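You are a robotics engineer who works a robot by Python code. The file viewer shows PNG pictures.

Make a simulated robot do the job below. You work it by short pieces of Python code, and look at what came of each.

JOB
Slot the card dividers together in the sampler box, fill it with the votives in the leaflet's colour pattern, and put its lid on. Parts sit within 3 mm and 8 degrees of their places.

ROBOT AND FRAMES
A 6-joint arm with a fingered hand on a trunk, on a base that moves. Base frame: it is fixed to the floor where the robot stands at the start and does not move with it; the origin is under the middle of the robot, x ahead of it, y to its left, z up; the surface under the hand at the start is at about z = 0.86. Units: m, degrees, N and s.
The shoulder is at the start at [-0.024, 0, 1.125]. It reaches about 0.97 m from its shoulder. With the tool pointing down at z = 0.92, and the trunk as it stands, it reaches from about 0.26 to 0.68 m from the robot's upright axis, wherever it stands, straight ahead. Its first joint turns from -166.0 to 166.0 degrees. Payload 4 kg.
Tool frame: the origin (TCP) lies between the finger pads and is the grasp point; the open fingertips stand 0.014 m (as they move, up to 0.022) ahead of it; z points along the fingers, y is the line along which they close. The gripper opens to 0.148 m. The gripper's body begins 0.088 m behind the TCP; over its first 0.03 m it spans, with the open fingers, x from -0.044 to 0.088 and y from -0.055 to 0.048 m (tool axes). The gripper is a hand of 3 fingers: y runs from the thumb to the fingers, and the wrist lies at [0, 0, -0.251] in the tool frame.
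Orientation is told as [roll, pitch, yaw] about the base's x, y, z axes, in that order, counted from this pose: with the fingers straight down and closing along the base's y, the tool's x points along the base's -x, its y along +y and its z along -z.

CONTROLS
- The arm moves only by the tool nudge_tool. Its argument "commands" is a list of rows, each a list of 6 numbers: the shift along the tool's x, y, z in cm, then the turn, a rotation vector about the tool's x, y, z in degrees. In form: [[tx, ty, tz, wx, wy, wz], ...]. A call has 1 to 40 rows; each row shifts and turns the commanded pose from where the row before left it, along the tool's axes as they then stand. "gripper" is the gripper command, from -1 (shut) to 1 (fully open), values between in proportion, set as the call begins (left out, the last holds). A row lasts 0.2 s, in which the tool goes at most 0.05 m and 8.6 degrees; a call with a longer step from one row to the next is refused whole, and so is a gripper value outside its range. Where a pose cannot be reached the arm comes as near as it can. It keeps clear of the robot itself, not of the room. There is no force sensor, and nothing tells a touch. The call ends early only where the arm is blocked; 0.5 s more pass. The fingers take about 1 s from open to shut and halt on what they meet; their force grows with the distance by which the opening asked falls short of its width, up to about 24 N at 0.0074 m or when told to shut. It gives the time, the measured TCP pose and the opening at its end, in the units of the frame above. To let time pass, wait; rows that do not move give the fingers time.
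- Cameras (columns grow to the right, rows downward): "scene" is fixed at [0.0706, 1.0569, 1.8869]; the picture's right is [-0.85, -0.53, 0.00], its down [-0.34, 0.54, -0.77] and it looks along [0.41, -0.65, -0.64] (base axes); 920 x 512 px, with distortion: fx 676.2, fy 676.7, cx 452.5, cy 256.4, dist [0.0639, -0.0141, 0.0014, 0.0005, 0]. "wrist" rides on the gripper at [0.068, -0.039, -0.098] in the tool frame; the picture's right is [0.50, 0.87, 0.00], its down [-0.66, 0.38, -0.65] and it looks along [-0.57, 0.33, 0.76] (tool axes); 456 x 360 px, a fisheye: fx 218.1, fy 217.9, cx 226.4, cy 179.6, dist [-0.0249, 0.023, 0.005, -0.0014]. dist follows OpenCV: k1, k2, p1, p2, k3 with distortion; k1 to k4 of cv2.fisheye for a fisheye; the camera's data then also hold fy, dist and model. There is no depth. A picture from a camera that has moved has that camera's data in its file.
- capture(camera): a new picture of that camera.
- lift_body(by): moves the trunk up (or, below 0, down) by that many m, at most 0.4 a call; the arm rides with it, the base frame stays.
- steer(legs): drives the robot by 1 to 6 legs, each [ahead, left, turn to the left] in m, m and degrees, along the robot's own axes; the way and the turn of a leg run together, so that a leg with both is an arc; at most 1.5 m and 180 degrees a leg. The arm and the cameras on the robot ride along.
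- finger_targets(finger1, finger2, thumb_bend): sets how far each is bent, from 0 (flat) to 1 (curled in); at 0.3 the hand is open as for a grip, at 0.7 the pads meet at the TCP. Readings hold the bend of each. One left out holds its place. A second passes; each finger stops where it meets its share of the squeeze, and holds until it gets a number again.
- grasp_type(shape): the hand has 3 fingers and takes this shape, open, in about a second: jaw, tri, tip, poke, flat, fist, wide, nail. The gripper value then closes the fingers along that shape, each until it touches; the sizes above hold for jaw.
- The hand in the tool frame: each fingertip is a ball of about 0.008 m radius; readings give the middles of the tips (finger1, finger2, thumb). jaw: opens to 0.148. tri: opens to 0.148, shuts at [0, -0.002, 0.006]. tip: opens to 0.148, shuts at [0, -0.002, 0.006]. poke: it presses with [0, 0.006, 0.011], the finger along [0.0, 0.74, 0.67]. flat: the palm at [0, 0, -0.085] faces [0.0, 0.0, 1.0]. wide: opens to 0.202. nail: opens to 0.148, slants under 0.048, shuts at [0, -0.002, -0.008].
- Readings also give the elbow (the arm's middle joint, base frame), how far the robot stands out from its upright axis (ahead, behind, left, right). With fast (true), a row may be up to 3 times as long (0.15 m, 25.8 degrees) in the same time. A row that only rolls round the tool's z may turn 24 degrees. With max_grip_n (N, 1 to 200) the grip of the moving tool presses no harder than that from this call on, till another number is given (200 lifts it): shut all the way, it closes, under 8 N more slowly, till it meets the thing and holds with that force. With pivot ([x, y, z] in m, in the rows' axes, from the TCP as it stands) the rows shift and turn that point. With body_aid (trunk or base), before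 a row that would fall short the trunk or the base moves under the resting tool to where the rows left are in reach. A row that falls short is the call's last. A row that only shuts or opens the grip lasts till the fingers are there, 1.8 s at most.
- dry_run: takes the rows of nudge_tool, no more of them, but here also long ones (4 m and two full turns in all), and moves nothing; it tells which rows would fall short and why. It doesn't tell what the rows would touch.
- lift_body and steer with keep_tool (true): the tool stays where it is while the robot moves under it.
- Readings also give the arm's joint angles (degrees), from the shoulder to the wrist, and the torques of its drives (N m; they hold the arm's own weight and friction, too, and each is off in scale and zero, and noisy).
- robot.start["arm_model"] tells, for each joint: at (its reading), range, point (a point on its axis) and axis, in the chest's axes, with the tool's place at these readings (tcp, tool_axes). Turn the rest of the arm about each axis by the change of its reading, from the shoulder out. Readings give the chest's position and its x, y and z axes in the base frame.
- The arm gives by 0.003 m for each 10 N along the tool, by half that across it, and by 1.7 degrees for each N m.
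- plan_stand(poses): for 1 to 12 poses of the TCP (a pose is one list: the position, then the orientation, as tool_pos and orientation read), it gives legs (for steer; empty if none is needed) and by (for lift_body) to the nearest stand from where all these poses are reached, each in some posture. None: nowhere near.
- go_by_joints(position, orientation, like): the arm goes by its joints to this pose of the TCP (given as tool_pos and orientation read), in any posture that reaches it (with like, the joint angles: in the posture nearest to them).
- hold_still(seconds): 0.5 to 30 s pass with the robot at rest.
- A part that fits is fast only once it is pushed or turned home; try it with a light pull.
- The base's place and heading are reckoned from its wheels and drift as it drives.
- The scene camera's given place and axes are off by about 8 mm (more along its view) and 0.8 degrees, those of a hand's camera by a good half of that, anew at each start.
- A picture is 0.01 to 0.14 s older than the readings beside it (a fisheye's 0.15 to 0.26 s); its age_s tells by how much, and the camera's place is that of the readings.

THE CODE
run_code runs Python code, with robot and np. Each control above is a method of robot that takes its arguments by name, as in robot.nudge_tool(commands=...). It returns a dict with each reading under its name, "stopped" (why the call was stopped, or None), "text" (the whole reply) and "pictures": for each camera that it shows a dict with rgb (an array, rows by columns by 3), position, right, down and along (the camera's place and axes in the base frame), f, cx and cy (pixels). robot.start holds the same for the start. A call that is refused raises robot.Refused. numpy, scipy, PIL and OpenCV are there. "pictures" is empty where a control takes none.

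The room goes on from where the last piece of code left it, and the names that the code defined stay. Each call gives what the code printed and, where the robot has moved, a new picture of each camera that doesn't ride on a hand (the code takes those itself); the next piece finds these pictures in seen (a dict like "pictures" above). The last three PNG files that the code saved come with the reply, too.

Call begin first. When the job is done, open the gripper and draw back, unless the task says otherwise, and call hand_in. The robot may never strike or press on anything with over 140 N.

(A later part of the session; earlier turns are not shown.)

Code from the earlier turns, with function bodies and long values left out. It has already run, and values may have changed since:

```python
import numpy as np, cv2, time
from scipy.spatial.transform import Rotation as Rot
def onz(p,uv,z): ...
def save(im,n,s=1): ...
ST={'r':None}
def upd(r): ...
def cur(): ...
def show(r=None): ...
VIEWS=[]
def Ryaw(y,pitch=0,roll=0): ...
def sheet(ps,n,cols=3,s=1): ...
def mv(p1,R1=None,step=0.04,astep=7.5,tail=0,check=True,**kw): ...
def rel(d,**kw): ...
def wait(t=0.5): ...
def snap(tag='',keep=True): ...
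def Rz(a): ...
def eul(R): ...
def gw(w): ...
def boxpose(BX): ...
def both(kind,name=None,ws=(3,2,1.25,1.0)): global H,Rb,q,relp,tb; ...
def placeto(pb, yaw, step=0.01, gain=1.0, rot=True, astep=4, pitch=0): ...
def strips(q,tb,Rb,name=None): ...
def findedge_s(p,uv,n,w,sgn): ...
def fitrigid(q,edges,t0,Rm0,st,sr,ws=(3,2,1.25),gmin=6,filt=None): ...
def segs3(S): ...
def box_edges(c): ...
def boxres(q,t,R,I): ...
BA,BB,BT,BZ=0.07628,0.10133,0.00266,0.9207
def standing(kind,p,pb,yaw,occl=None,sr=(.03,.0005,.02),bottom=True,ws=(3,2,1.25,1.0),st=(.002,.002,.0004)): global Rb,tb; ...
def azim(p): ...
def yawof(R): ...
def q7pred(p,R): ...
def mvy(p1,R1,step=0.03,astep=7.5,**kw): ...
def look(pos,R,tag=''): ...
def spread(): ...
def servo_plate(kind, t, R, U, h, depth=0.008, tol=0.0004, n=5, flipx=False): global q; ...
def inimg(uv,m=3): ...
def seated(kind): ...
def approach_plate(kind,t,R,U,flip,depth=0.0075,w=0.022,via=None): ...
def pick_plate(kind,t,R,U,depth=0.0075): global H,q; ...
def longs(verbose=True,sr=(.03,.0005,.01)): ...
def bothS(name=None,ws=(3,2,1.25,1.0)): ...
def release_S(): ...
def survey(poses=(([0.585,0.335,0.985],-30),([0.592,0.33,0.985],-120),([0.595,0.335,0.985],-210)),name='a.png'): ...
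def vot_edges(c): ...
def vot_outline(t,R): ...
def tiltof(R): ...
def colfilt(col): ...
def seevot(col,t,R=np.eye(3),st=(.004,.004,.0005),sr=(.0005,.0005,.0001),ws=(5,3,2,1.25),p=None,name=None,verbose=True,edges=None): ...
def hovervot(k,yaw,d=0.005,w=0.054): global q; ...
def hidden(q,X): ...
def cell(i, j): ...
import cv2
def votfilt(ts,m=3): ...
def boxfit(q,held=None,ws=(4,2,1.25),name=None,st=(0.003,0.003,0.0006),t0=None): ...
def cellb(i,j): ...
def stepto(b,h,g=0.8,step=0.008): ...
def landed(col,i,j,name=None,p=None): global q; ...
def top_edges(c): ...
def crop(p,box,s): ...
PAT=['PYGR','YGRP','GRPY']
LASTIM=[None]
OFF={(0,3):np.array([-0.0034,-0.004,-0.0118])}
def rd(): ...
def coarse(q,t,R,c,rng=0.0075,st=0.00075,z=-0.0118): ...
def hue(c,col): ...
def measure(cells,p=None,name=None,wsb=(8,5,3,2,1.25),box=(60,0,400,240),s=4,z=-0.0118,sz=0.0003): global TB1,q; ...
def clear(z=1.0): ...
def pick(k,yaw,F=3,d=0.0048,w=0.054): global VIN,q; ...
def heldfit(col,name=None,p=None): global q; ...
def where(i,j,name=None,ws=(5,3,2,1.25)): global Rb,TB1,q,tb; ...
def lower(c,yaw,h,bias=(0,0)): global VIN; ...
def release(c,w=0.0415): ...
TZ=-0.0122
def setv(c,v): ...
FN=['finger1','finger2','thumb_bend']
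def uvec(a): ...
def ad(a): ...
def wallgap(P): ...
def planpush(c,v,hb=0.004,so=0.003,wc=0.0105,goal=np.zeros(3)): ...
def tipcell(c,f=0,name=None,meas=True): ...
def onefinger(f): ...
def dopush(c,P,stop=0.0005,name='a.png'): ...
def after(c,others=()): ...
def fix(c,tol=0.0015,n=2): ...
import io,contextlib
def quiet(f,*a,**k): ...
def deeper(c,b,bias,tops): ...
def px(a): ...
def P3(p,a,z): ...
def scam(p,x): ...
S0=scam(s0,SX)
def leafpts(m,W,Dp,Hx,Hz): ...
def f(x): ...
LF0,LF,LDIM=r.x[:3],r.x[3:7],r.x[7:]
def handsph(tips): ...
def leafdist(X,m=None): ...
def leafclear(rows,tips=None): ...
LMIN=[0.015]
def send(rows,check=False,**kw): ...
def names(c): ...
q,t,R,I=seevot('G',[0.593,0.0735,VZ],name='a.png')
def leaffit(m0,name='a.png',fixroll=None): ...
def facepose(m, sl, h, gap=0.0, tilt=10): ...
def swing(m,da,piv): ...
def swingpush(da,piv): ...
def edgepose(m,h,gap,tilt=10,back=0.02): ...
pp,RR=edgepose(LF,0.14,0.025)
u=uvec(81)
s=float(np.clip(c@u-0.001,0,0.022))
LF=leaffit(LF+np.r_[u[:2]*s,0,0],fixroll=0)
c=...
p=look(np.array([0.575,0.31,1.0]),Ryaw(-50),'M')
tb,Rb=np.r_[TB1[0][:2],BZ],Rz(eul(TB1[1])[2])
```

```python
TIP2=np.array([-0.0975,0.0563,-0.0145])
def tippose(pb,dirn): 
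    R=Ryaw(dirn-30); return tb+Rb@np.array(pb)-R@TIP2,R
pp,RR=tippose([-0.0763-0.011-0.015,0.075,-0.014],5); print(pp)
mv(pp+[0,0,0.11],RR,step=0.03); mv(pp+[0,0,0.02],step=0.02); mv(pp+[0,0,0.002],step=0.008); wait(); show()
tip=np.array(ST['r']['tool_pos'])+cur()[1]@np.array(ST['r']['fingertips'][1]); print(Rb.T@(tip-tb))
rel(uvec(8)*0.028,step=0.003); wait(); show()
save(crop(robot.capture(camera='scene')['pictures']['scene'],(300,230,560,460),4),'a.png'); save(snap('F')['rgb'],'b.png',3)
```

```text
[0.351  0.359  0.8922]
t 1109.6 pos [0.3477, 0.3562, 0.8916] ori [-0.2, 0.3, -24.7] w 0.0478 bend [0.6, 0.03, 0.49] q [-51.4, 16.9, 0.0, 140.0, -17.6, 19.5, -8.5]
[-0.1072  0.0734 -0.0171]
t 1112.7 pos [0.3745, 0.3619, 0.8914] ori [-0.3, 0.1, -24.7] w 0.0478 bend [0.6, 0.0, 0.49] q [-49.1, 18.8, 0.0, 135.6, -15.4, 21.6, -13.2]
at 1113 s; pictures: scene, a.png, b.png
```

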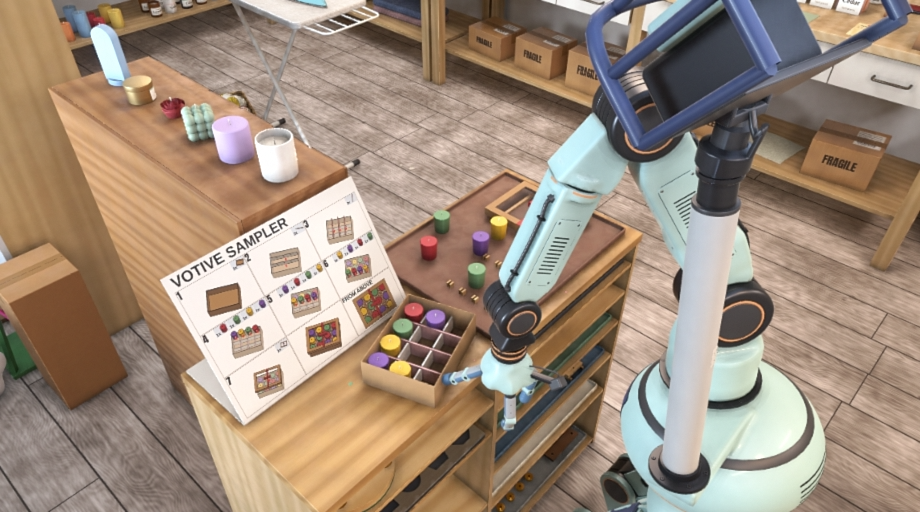

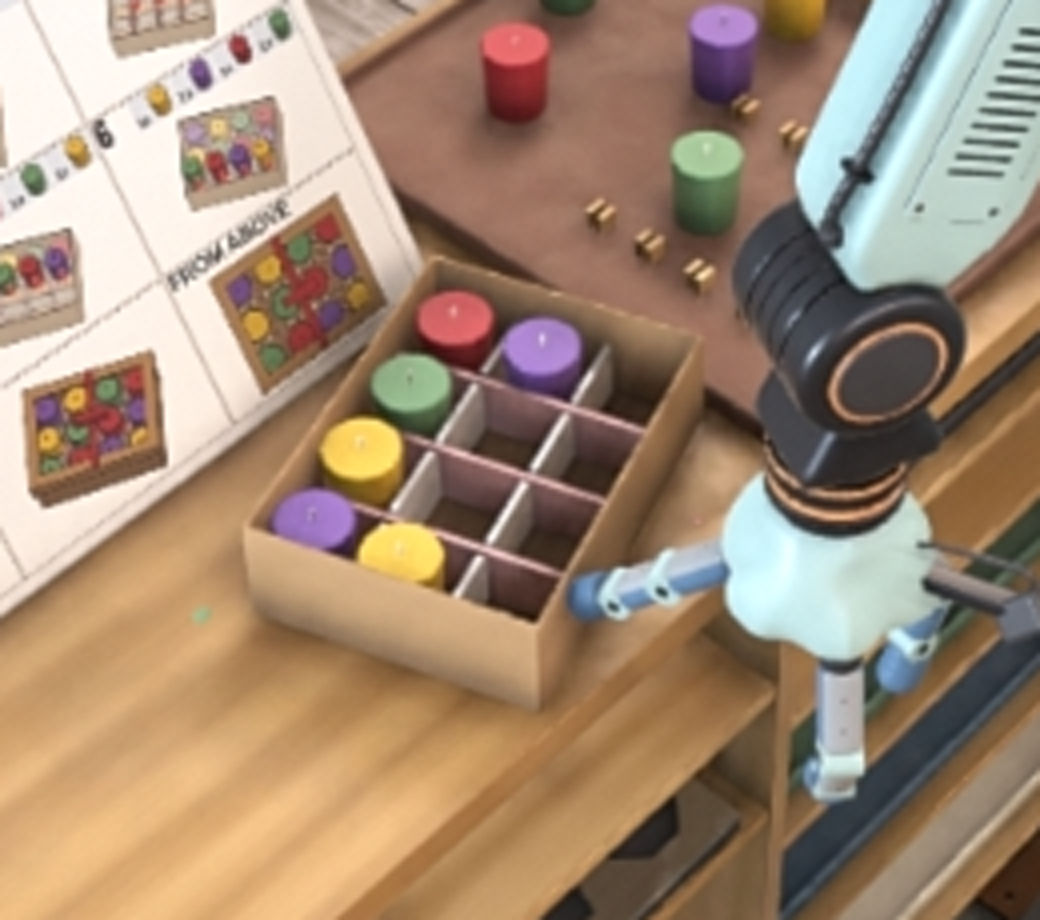

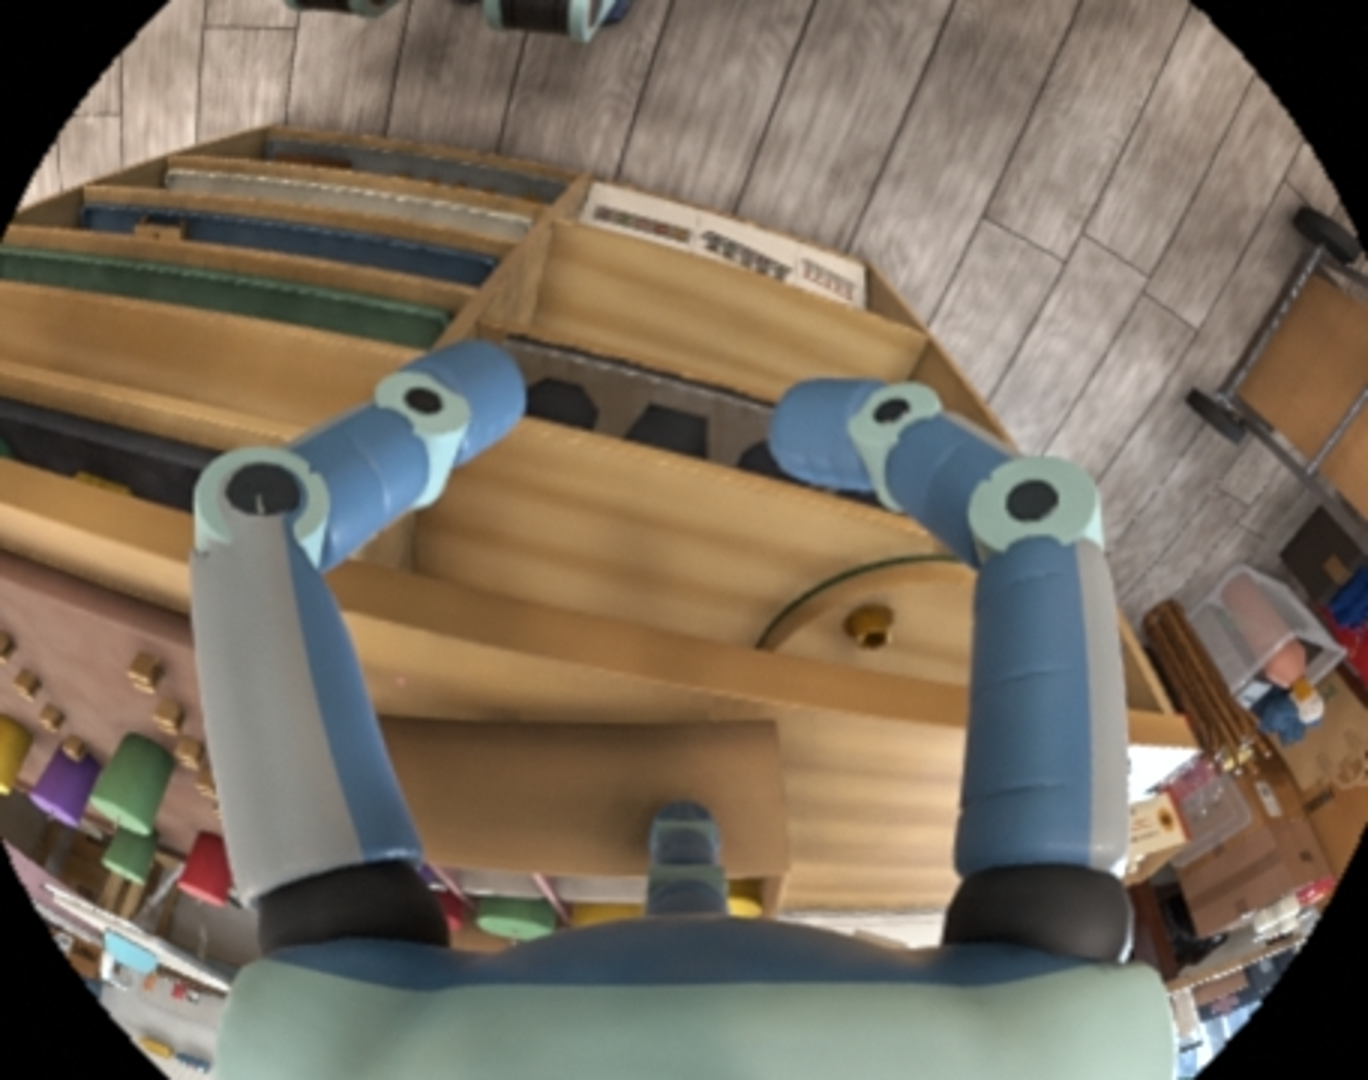

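```python
def boxscene(cs):
    B=np.array([np.array(onz(S0,np.array(a)/4+[300,230]-0.375,BZ)).ravel() for a in cs]); d=B[0]-B[3]+B[1]-B[2]; d2=B[0]-B[1]+B[3]-B[2]
    y=(np.degrees(np.arctan2(d[1],d[0]))+np.degrees(np.arctan2(d2[1],d2[0]))-90)/2; print(B.mean(0),y); return B.mean(0),y
c,y=boxscene([(245,527),(432,258),(700,337),(537,622)])
s=np.radians(y+0.5)*0.145; print(s)
rel(uvec(22)*min(s/np.cos(np.radians(19)),0.022),step=0.003); wait(); rel(uvec(5)*-0.015,step=0.005)
save(crop(robot.capture(camera='scene')['pictures']['scene'],(300,230,560,460),4),'a.png')
```

```text
[0.5829 0.3145 0.9207] 8.04650384915655
0.021628871596811837
at 1116 s; pictures: scene, a.png
```

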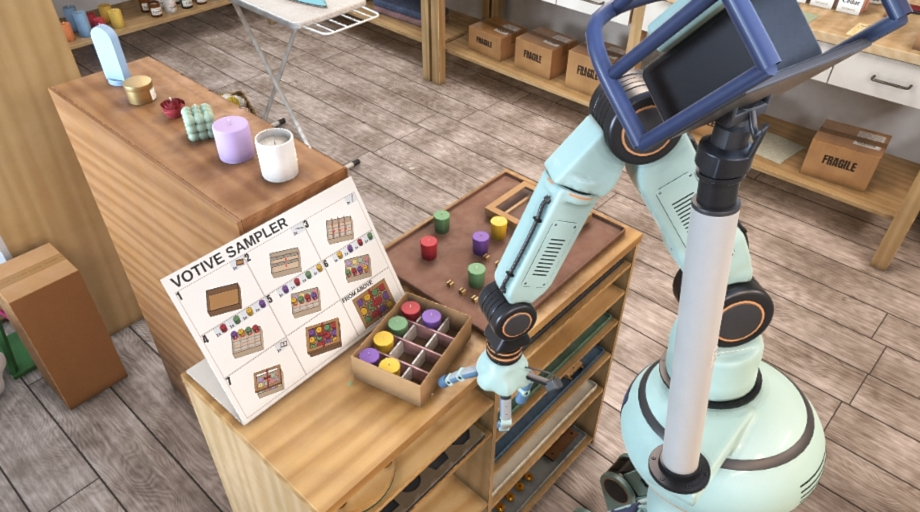

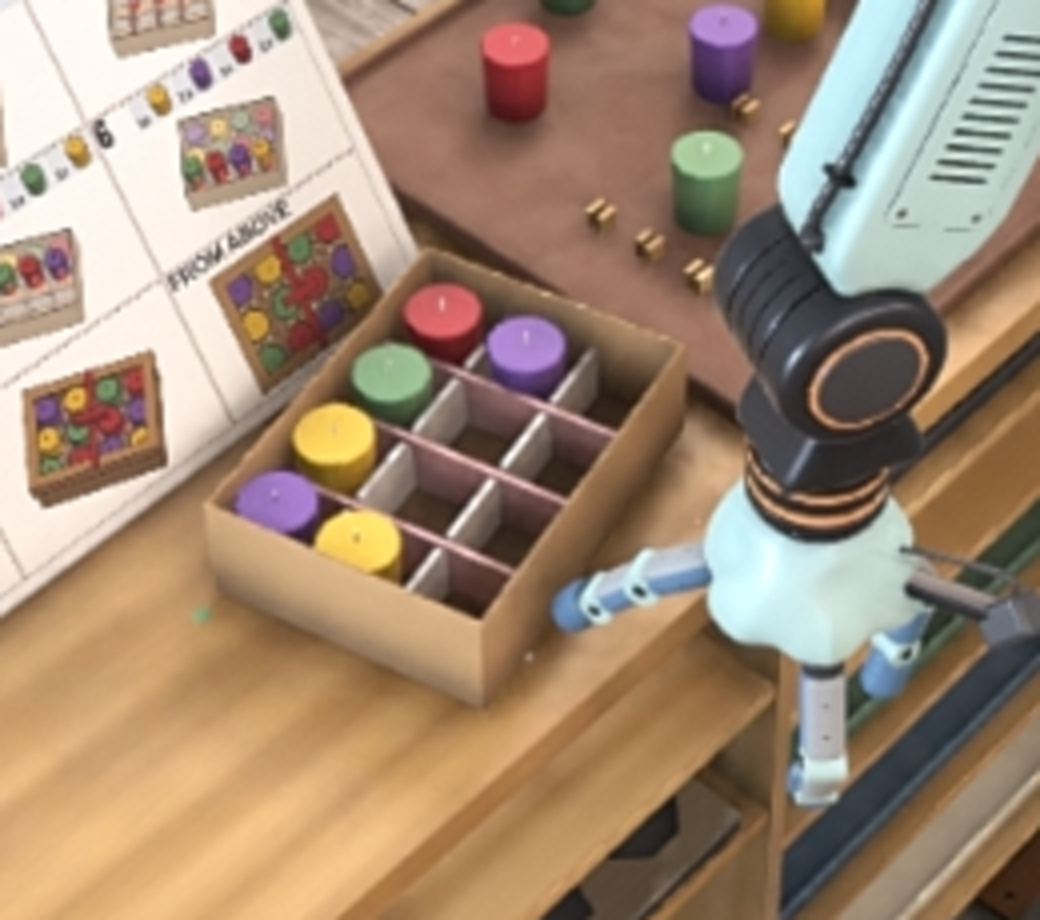

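```python
c,y=boxscene([(206,506),(425,250),(683,345),(483,620)])
tb,Rb=np.r_[c[:2],BZ],Rz(y)
RR=Rz(45)@Rot.from_euler('y',12,degrees=True).as_matrix()@Ryaw(-30)
pp=tb+Rb@np.array([-0.045,-0.1013-0.011-0.012,-0.012])-RR@TIP2; print(pp)
rel([-0.01,0,0.11],step=0.02); mv(pp+[0,0,0.09],RR,step=0.03); mv(pp+[0,0,0.02],step=0.02); mv(pp+[0,0,0.002],step=0.008); wait(); show()
tip=np.array(ST['r']['tool_pos'])+cur()[1]@np.array(ST['r']['fingertips'][1]); d=Rb.T@(tip-tb); print(d)
gap=-d[1]-0.1013-0.0095
rel(uvec(95)*(gap+0.012),step=0.003); wait(); show()
save(crop(robot.capture(camera='scene')['pictures']['scene'],(300,230,560,460),4),'a.png')
```

```text
[0.5969 0.3187 0.9207] 3.1347462837356517
[0.4788 0.1121 0.9179]
t 1123.2 pos [0.4772, 0.1102, 0.9169] ori [-6.2, 10.7, 14.7] w 0.0477 bend [0.6, 0.03, 0.49] q [-10.6, 19.6, 0.0, 122.6, -15.8, 40.2, -92.8]
[-0.0488 -0.1268 -0.0154]
t 1126.3 pos [0.4757, 0.1379, 0.9176] ori [-6.2, 10.7, 14.7] w 0.048 bend [0.6, 0.03, 0.49] q [-14.6, 19.7, 0.0, 122.8, -15.5, 40.6, -89.1]
at 1126 s; pictures: scene, a.png
```

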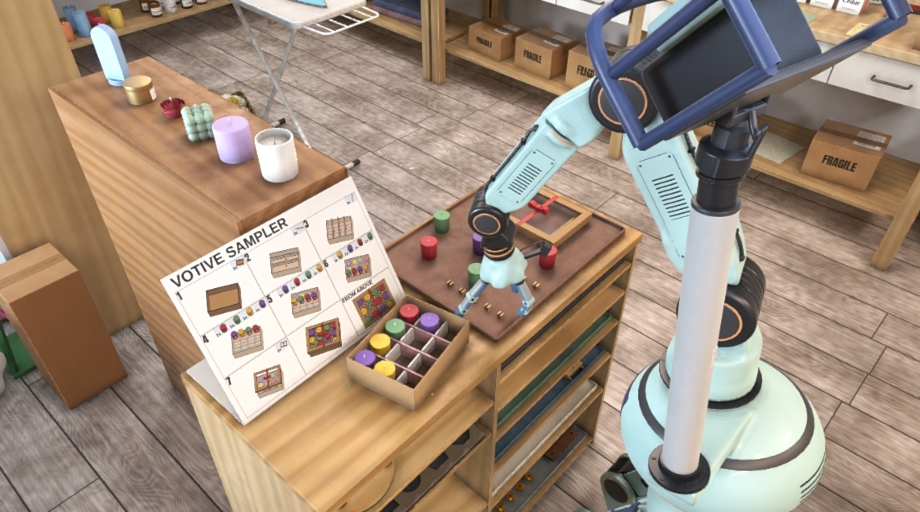

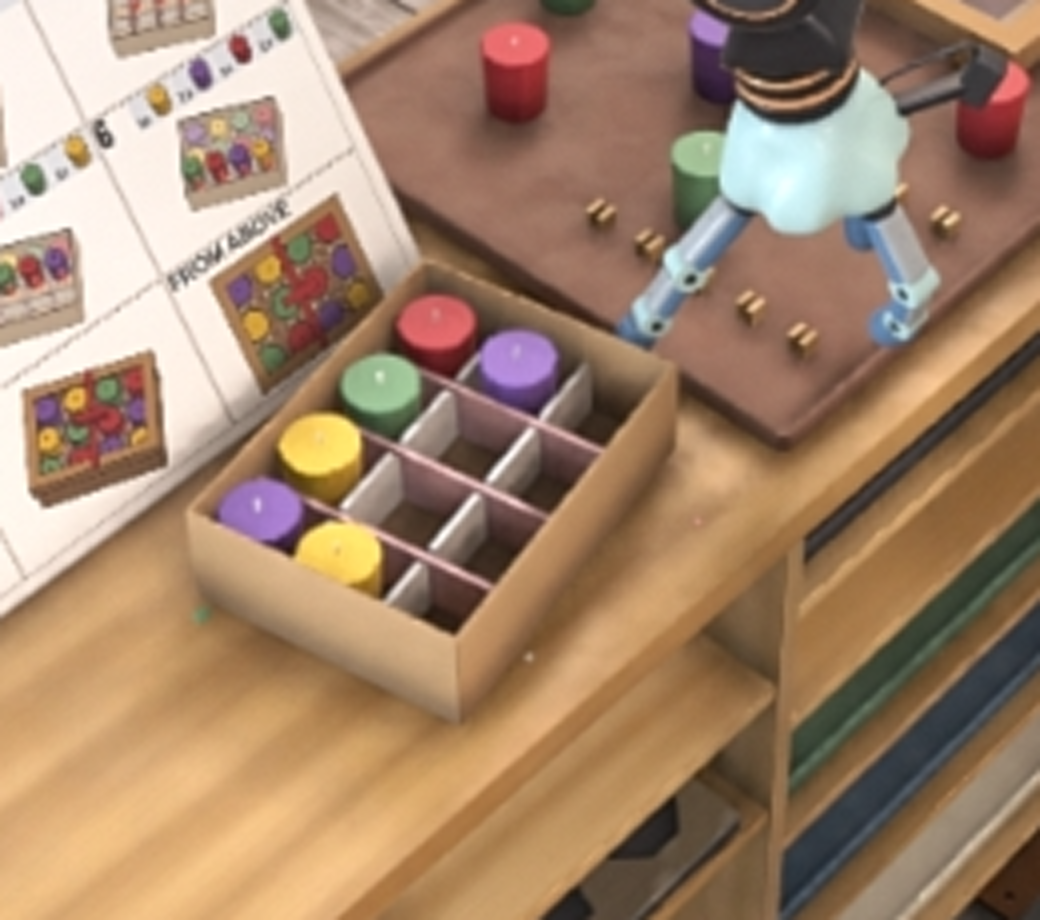

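```python
c,y=boxscene([(188,512),(422,262),(676,363),(457,636)]); tb,Rb=np.r_[c[:2],BZ],Rz(y)
for k in OFF: setv(k,OFF[k])
rel(uvec(95)*-0.012,step=0.005); rel([0,0,0.09],step=0.02)
FLAT=np.array([[0.0975,0.057,-0.0145],[-0.0982,0.0565,-0.0146],[0,-0.1123,-0.015]])
def safeopen(tips=FLAT):
    d=leafclear([],tips).min(); assert d>0.01,'leaflet %.3f'%d
def spread():
    safeopen(); send([[0]*6],max_grip_n=24); upd(robot.finger_targets(finger1=0.0,finger2=0.0,thumb_bend=0.0))
def onefinger(f):
    T=FLAT.copy(); T[f]=[[0.023,0.013,0.006],[-0.023,0.013,0.006]][f]; safeopen(T)
    send([[0]*6],max_grip_n=24); kw={n:0.0 for n in FN}; kw[FN[f]]=0.6; upd(robot.finger_targets(**kw))
mv([0.56,0.31,1.0],Ryaw(-30),step=0.03); spread(); wait(0.8)
def allvots(ps,cells=None):
    acc={}
    for p in ps:
        with contextlib.redirect_stdout(io.StringIO()) as s: o=measure(cells or sorted(OFF),p,z=TZ)
        print(s.getvalue().splitlines()[0])
        for l in s.getvalue().splitlines()[1:]:
            if 'fail' in l: continue
            c=eval(l[l.index('('):l.index(')')+1]); n=int(l.split()[-2])
            if n>=24: acc.setdefault(c,[]).append(o[c])
    for c in sorted(acc):
        A=np.array(acc[c]); m=A.mean(0); setv(c,m); print(PAT[c[0]][c[1]],c,(m[:2]*1000).round(1),'|%.1f|'%(1000*np.hypot(*m[:2])),[(a[:2]*1000).round(1).tolist() for a in A])
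p=look(np.array([0.595,0.32,0.985]),Ryaw(-30),'M'); o=measure([],p,wsb=(10,7,4,2,1.25)); tb,Rb=np.r_[TB1[0][:2],BZ],Rz(eul(TB1[1])[2])
n0=len(VIEWS); survey((([0.595,0.325,0.985],-30),([0.60,0.325,0.985],-120)))
allvots(VIEWS[n0:])
```

```text
[0.5977 0.3292 0.9207] 0.8811976084934088
box [0.5982 0.3294 0.9211] [-0.    0.02  0.15] 153 0.18 [0.09 0.13 0.15 0.06 0.05 0.08]
L in box [ 26.     0.41 -22.91] [ 0.83 -0.07 89.53] 79 0.17 sd [0.25 0.32 0.47 0.41 0.25 0.2 ] | box [0.5996 0.3295 0.9209] 0.09 151
L in box [-24.84  -1.02 -22.76] [-0.31  0.02 89.73] 89 0.1 sd [0.49 0.2  0.53 0.28 0.28 0.12] | box [0.5996 0.3295 0.9209] 0.09 151
S in box [ -0.66   0.35 -23.36] [-0.    0.02 -0.54] 33 0.1 sd [0.81 0.13 0.67 1.15 0.28 0.17] | box [0.5996 0.3295 0.9209] 0.09 151
S in box [  1.16  50.64 -23.25] [-0.05 -0.01 -0.27] 34 0.07 sd [0.4  0.26 0.7  1.14 0.29 0.21] | box [0.5996 0.3295 0.9209] 0.09 151
S in box [ -0.86 -50.13 -23.22] [-0.77  0.   -0.34] 42 0.09 sd [0.48 0.18 0.58 0.92 0.28 0.17] | box [0.5996 0.3295 0.9209] 0.09 151
L in box [ 26.02  -0.58 -23.53] [ 2.01 -0.11 89.55] 89 0.13 sd [0.32 0.14 0.58 0.31 0.26 0.1 ] | box [0.5979 0.3279 0.9204] 0.03 148
L in box [-25.63  -0.44 -23.48] [-0.3  -0.08 89.8 ] 92 0.11 sd [0.32 0.13 0.56 0.27 0.25 0.09] | box [0.5979 0.3278 0.9204] 0.02 150
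S in box [  0.06  -0.31 -23.62] [-0.09 -0.   -0.26] 40 0.08 sd [0.33 0.24 0.51 0.96 0.28 0.21] | box [0.5979 0.3278 0.9204] 0.02 150
S in box [  0.15  50.19 -23.77] [ 0.1   0.01 -0.04] 41 0.08 sd [0.32 0.13 0.51 0.98 0.29 0.15] | box [0.5979 0.3278 0.9204] 0.02 150
S in box [ -1.06 -50.3  -23.08] [ 0.02 -0.    0.02] 34 0.1 sd [0.46 0.44 0.61 1.15 0.28 0.31] | box [0.5979 0.3278 0.9204] 0.02 150
box [0.5996 0.3295 0.9209] [-0.    0.02  0.08] 151 0.2 [0.09 0.13 0.15 0.06 0.05 0.08]
box [0.5979 0.3278 0.9204] [-0.01  0.    0.02] 150 0.17 [0.09 0.31 0.16 0.06 0.06 0.08]
P (0, 0) [2.9 0.4] |2.9| [[3.0, 0.2], [2.8, 0.5]]
Y (0, 1) [3.  0.1] |3.0| [[3.0, -0.1], [3.0, 0.3]]
G (0, 2) [0.8 1. ] |1.3| [[0.9, 1.0], [0.7, 1.1]]
R (0, 3) [0.7 0.6] |0.9| [[0.6, 0.6], [0.8, 0.6]]
Y (1, 0) [5.3 2.8] |6.0| [[5.4, 2.8], [5.1, 2.8]]
P (1, 3) [0.8 1.4] |1.6| [[0.9, 1.7], [0.6, 1.1]]
at 1139 s; pictures: scene, a.png
```

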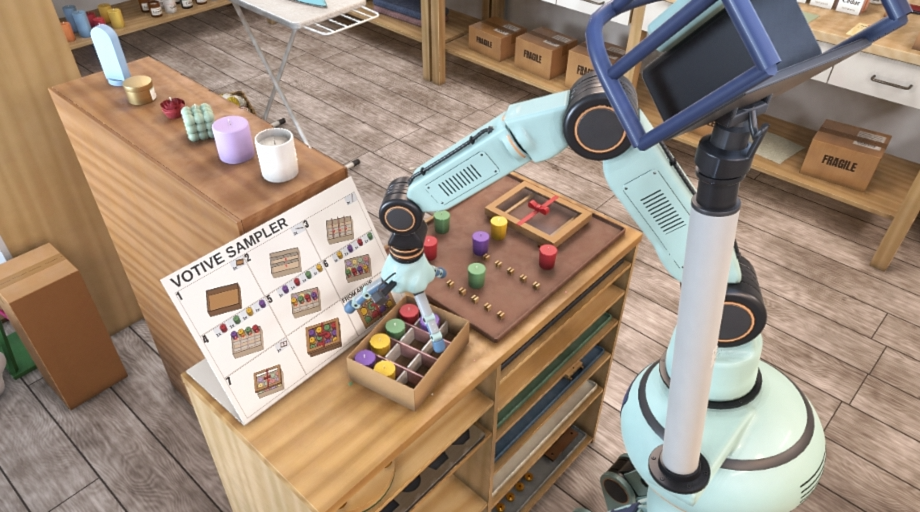

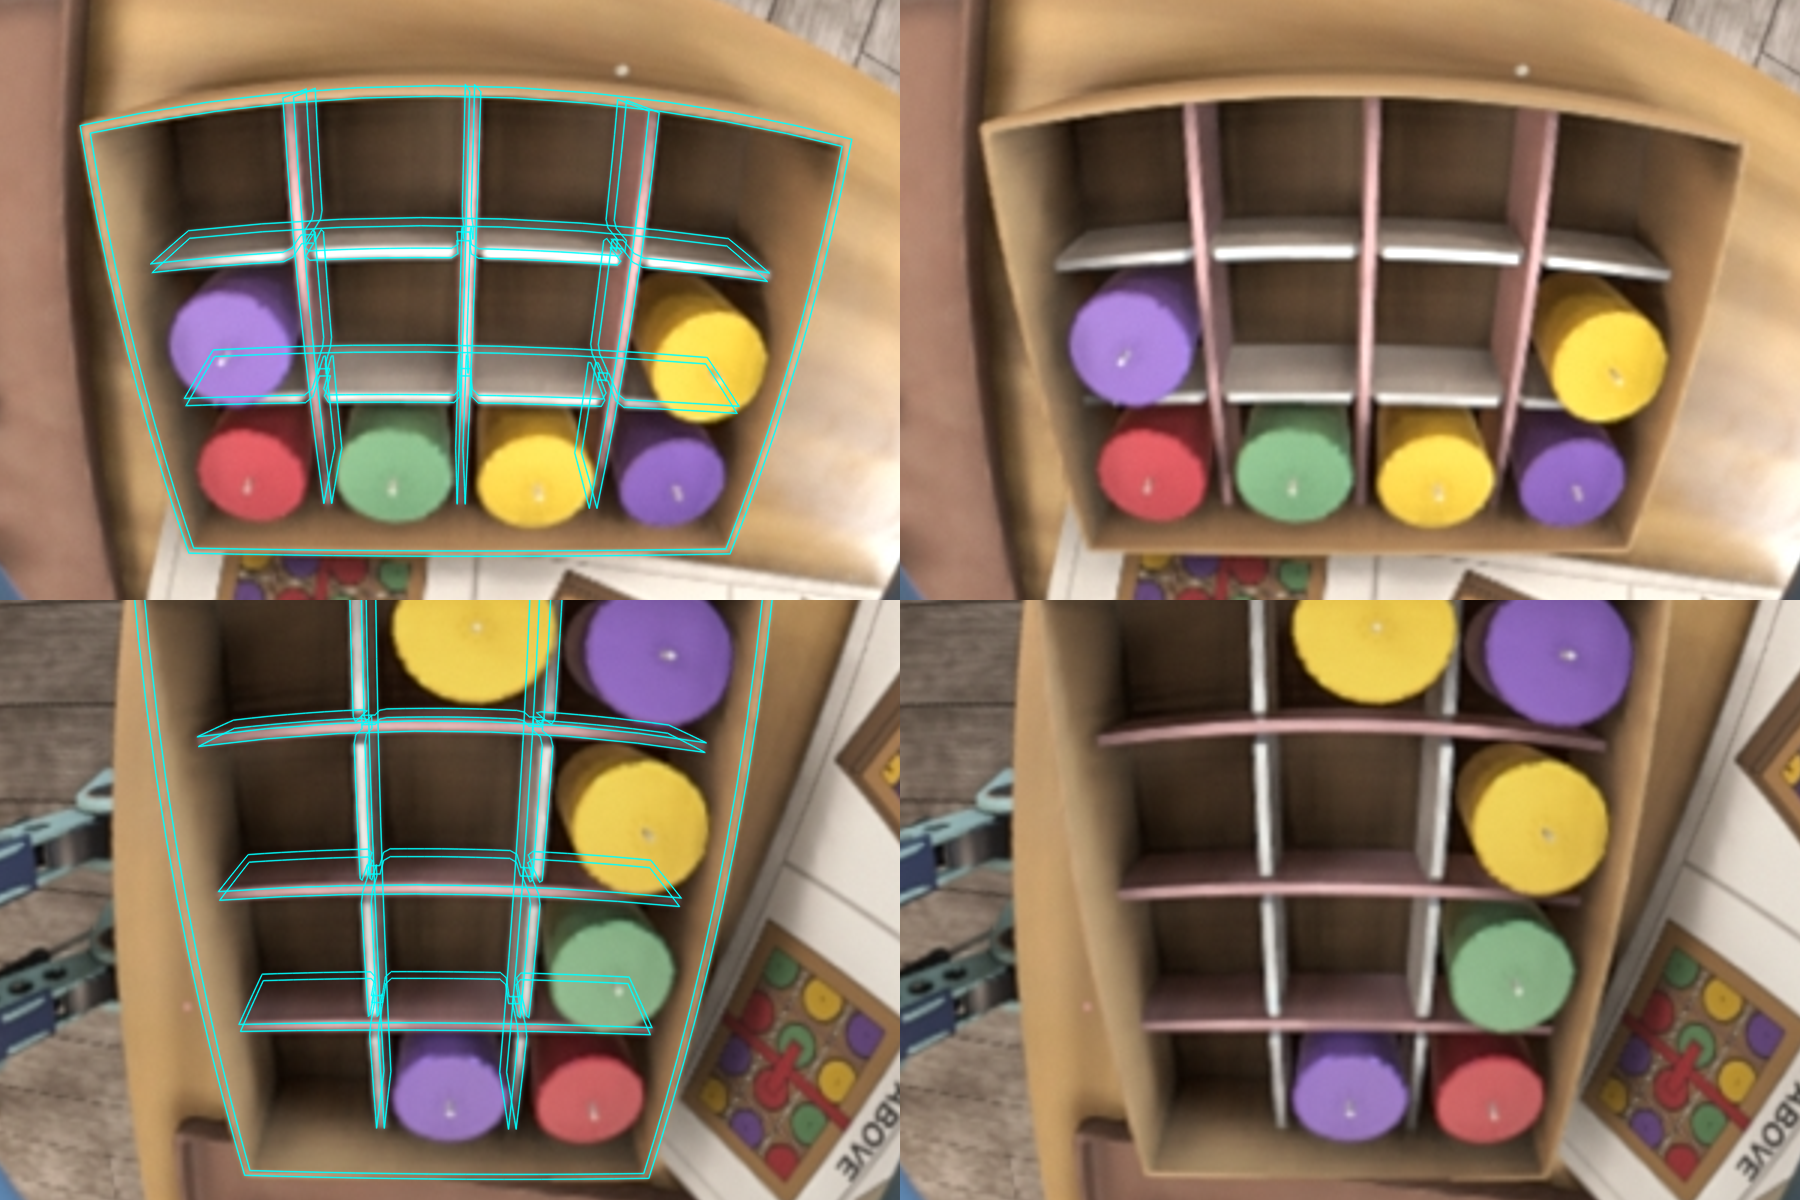

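```python
tb,Rb=np.r_[0.5987,0.3287,BZ],Rz(0.05)
for k in OFF: setv(k,OFF[k])
def tq(n=3):
    A=[ST['r']['joint torques']]
    for k in range(n-1): upd(robot.capture(camera='scene')) if False else wait(0.5); A.append(ST['r']['joint torques'])
    A=np.array(A); return A[:,1].mean()+1.5*A[:,3].mean(),A
def tcpcell(c,meas=False):
    with contextlib.redirect_stdout(io.StringIO()): o=measure([c] if meas else [],z=TZ,wsb=(5,3,2,1.25))
    t,R=TB1; b=R.T@(q['tp']-t)-cellb(*c); return b,o.get(c)
c=(0,0)
send([[0]*6],max_grip_n=24); upd(robot.grasp_type(shape='jaw')); send([[0]*6]*5,gripper=gw(0.014)); print(ST['r']['fingertips'],ST['r']['bend'])
mvy(cell(*c)+[OFF[c][0],OFF[c][1],0.05],Ryaw(30))
b,v=tcpcell(c,True); print(b,v)
tgt=np.r_[OFF[c][:2],0.018]; rel(Rb@(tgt-b),step=0.01); b,v=tcpcell(c); print(b)
tgt[2]=0.008; d=tgt-b; d[:2]*=0.7; rel(Rb@d,step=0.004,check=False); b,v=tcpcell(c); print(b); print(tq())
save(LASTIM[0],'a.png')
```

```text
[[0.0124, 0.0081, 0.0051], [-0.0115, 0.007, 0.0055], [0.0001, -0.0144, 0.0062]] [0.67, 0.67, 0.66]
[-0.0001 -0.0018  0.0466] [ 0.0027  0.0003 -0.0122]
[0.0026 0.0016 0.0184]
[ 0.0027 -0.0012  0.0066]
(np.float64(-31.369999999999997), array([[ -1.84, -22.03,  -1.37,  -6.38,  -0.09,  -0.01,   0.13],
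       [ -1.88, -21.72,  -1.2 ,  -6.06,  -0.07,  -0.03,   0.08],
       [ -1.8 , -22.25,  -1.04,  -6.3 ,  -0.09,  -0.04,   0.05]]))
at 1153 s; pictures: scene, a.png
```

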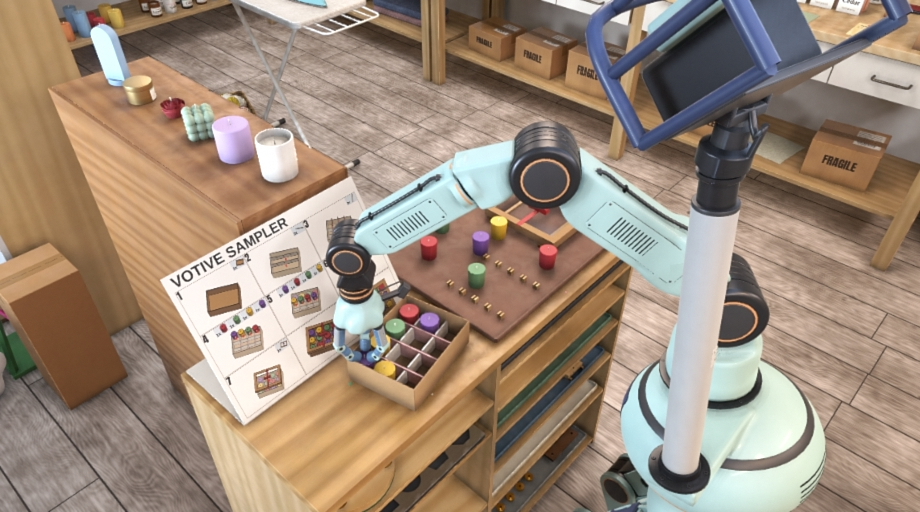

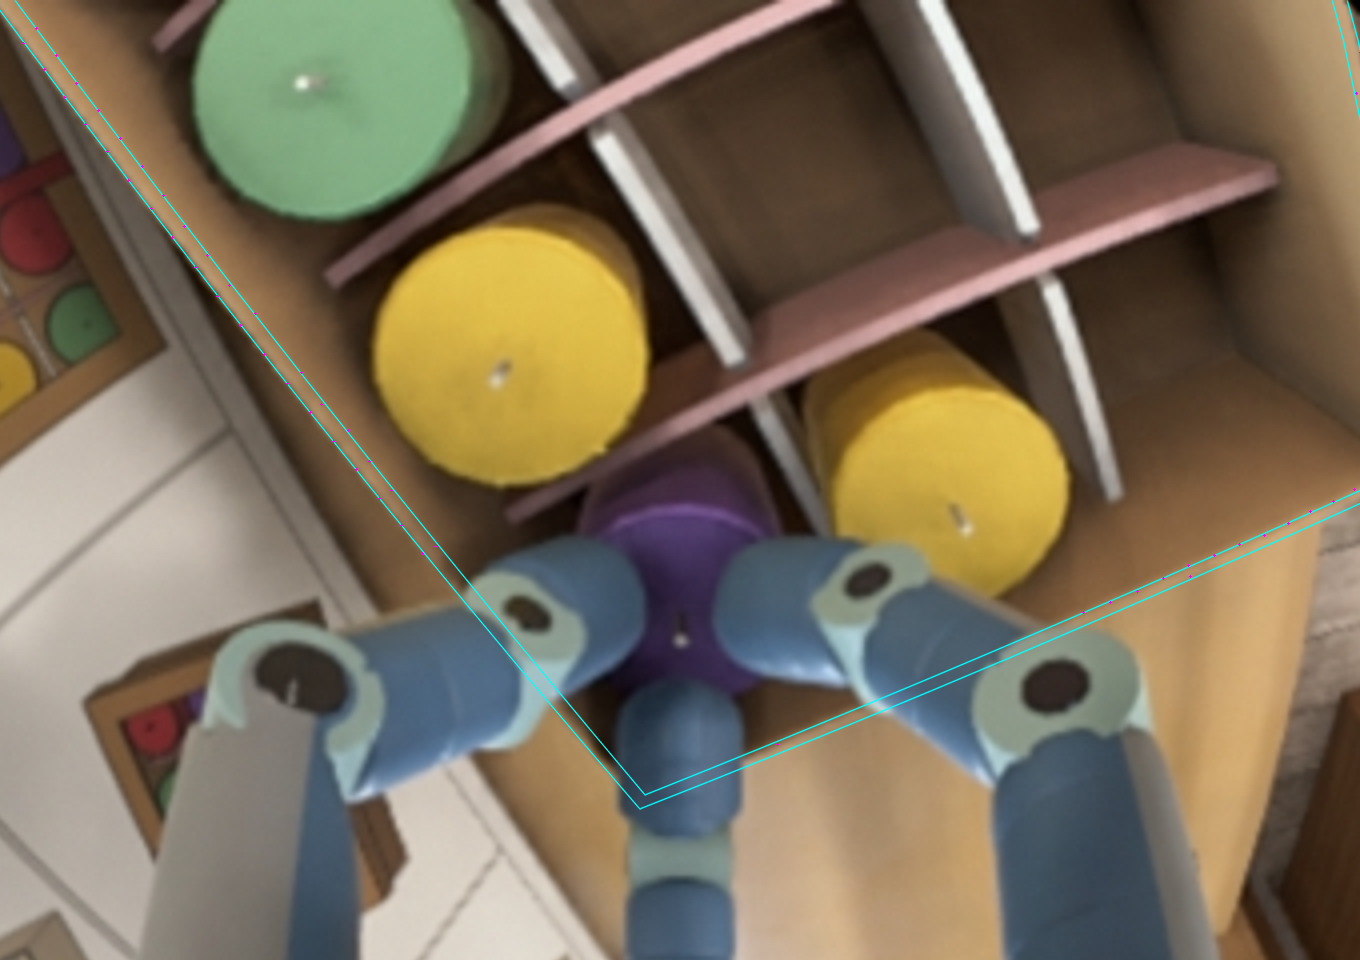

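```python
def touchdown(c,zmin=-0.0005,th=1.5,dz=0.0007):
    base,_=tq(4)
    for k in range(14):
        rel([0,0,-dz],step=0.001,check=False); b,_=tcpcell(c); m,A=tq(2); print('   ',(b*1000).round(1),round(m-base,2),ST['r']['bend'])
        if m-base>th:
            m,A=tq(3)
            if m-base>th*0.8: return b,base
        if b[2]<zmin: break
    return b,base
b,base=touchdown(c); save(LASTIM[0],'a.png')
```

```text
[ 2.7 -1.1  5.8] 0.91 [0.67, 0.66, 0.66]
    [ 2.7 -1.3  5.8] -0.44 [0.67, 0.66, 0.66]
    [ 2.7 -1.6  5.6] 2.13 [0.67, 0.66, 0.66]
at 1160 s; pictures: scene, a.png
```

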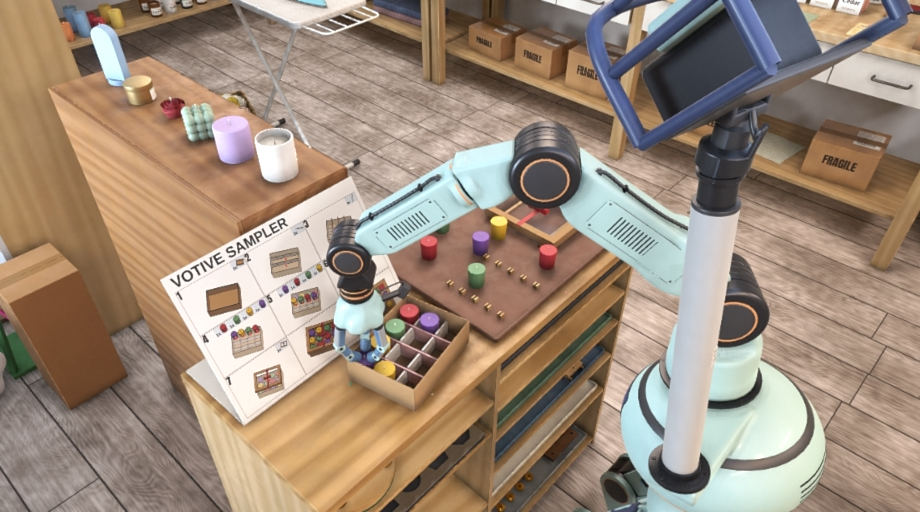

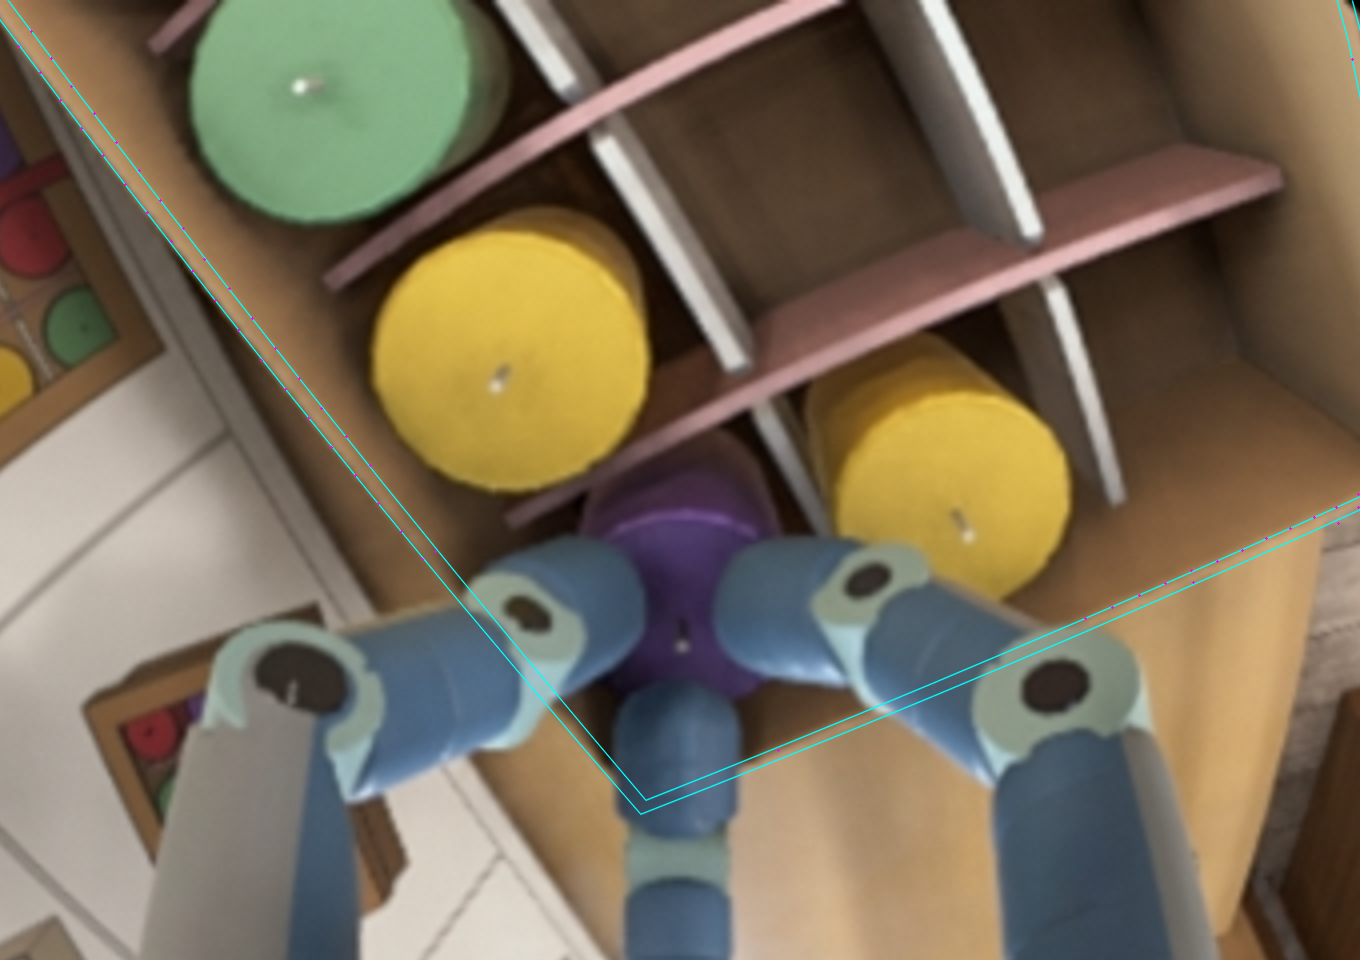

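```python
print(TB1[0],eul(TB1[1]))
rel(Rb@np.array([-0.003,0,0]),step=0.0008,check=False); b,v=tcpcell(c,True); print(b,v,TB1[0],eul(TB1[1]),tq(2)[0]-base,ST['r']['bend']); i1=LASTIM[0]
rel([0,0,0.006],step=0.002,check=False); rel([0,0,0.04],step=0.012,check=False); b,v=tcpcell(c,True); print(b,v,TB1[0],eul(TB1[1]))
sheet([cv2.resize(x,None,fx=0.65,fy=0.65) for x in (i1,LASTIM[0])],'a.png',2)
```

```text
[0.5983 0.3303 0.9203] [ 0.0015 -0.0048  0.0003]
[ 0.0002 -0.002   0.0054] [ 0.003  -0.0003 -0.0122] [0.5982 0.3305 0.9211] [ 0.0066 -0.0046  0.1726] 1.134999999999998 [0.67, 0.67, 0.66]
[ 0.0009 -0.0015  0.0516] [ 0.0027  0.0005 -0.0122] [0.5991 0.3303 0.9207] [0.0029 0.0003 0.1925]
at 1165 s; pictures: scene, a.png
```

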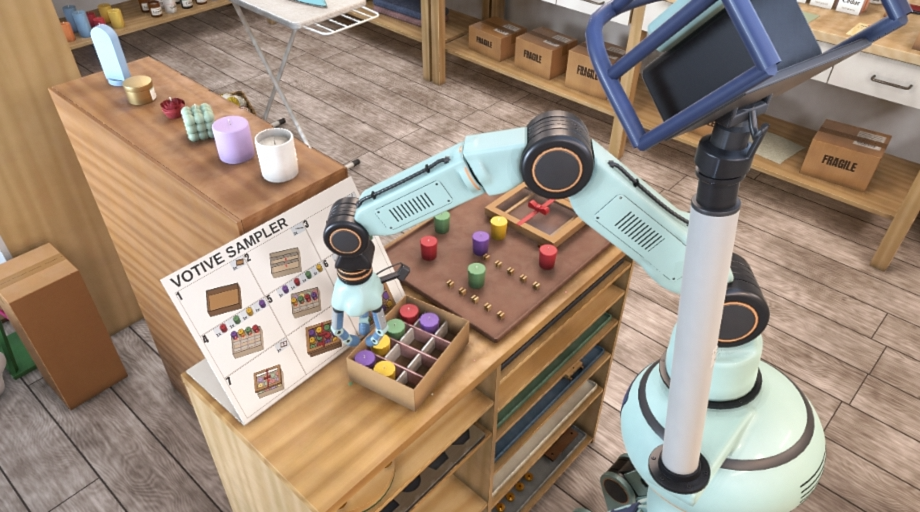

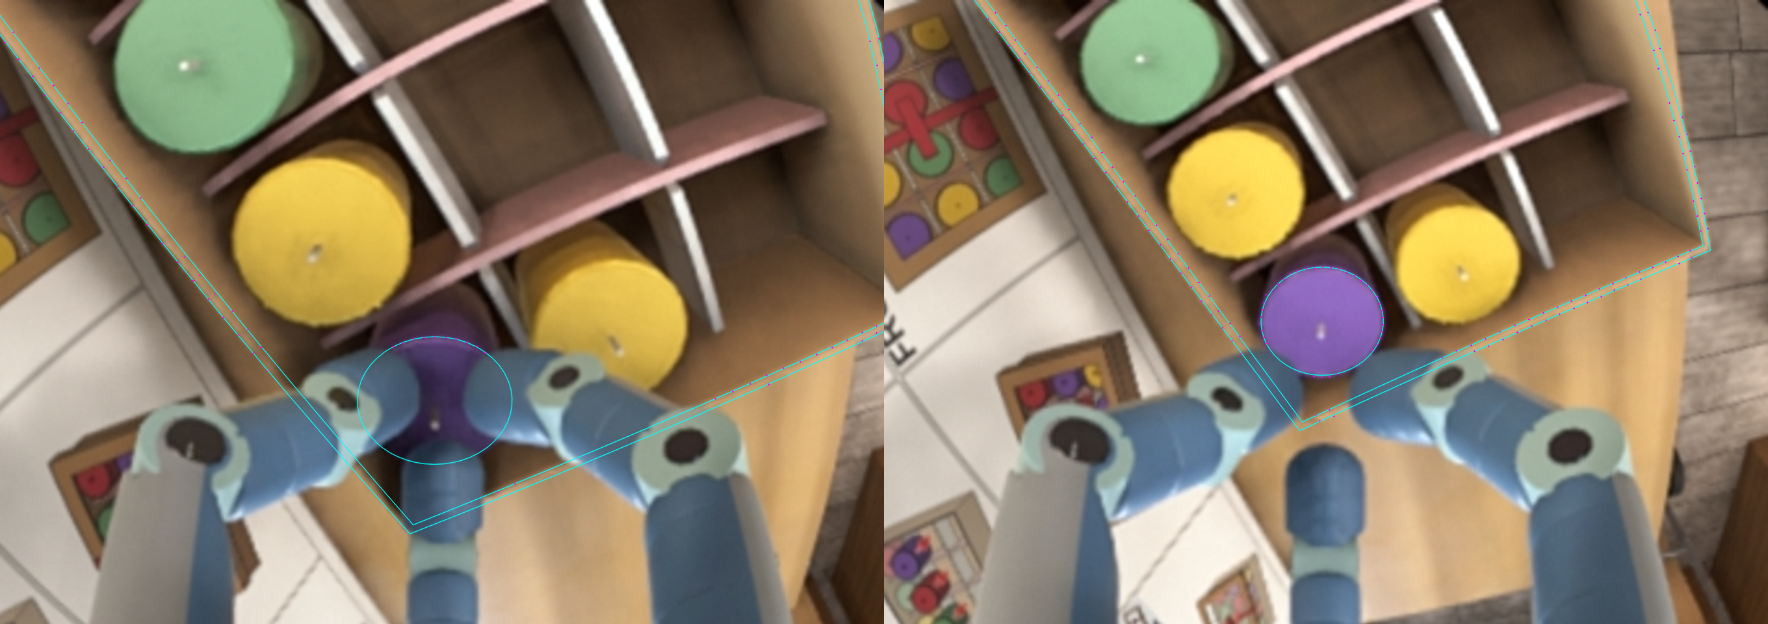

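```python
def tipat(c,f,meas=True):
    b,v=tcpcell(c,meas); return b+TB1[1].T@q['tR']@TIPN[f],v
def setw(w):
    global TIPN
    r=0.008+w/2; TIPN=np.array([[r*0.866,r*0.5,0.006],[-r*0.866,r*0.5,0.006],[0,-r,0.006]]); safeopen(TIPN)
    send([[0]*6],max_grip_n=24)
    if ST['r']['shape']!='jaw': upd(robot.grasp_type(shape='jaw'))
    send([[0]*6]*4,gripper=gw(w))
def touchtop(c,f,zmin=-0.007,th=1.4,dz=0.0007):
    base,_=tq(4)
    for k in range(14):
        rel([0,0,-dz],step=0.001,check=False); b,v=tipat(c,f); m,A=tq(2); print('   ',(b*1000).round(1),None if v is None else (v*1000).round(1),round(m-base,2),ST['r']['bend'])
        if m-base>th:
            m,A=tq(3)
            if m-base>th*0.8: return b,base
        if b[2]<zmin: break
    return b,base
setw(0.05); f=0
tgt=np.array([0.0113,0.0004,0.016]); b,v=tipat(c,f); rel(Rb@(tgt-b),step=0.01)
b,v=tipat(c,f); print(b); rel(Rb@((tgt-b)*0.7),check=False); b,v=tipat(c,f); print(b)
tgt[2]=0.001; d=tgt-b; d[:2]*=0.6; rel(Rb@d,step=0.004,check=False); b,v=tipat(c,f); print(b,v)
b,base=touchtop(c,f); save(LASTIM[0],'a.png')
```

```text
[0.011  0.0003 0.0147]
[0.0118 0.0009 0.0161]
[0.0107 0.0009 0.002 ] [ 0.0026 -0.     -0.0122]
    [10.7  1.2  0.9] [  2.6   0.1 -12.2] -0.68 [0.57, 0.57, 0.57]
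    [10.7  1.1 -0.2] [  2.7   0.1 -12.2] -0.51 [0.57, 0.57, 0.57]
    [10.7  1.2 -0.2] [  2.7   0.1 -12.2] -0.42 [0.57, 0.57, 0.57]
    [ 9.7  0.7 -1.1] [  2.6   0.1 -12.2] 0.16 [0.57, 0.57, 0.57]
    [ 9.8  0.6 -1.1] [  2.7   0.1 -12.2] -0.51 [0.57, 0.57, 0.57]
    [ 9.8  0.5 -1.7] [  2.7  -0.  -12.2] 1.26 [0.57, 0.57, 0.57]
    [ 9.6  1.3 -2.5] [  3.    0.4 -12.2] 2.78 [0.57, 0.57, 0.57]
at 1184 s; pictures: scene, a.png
```

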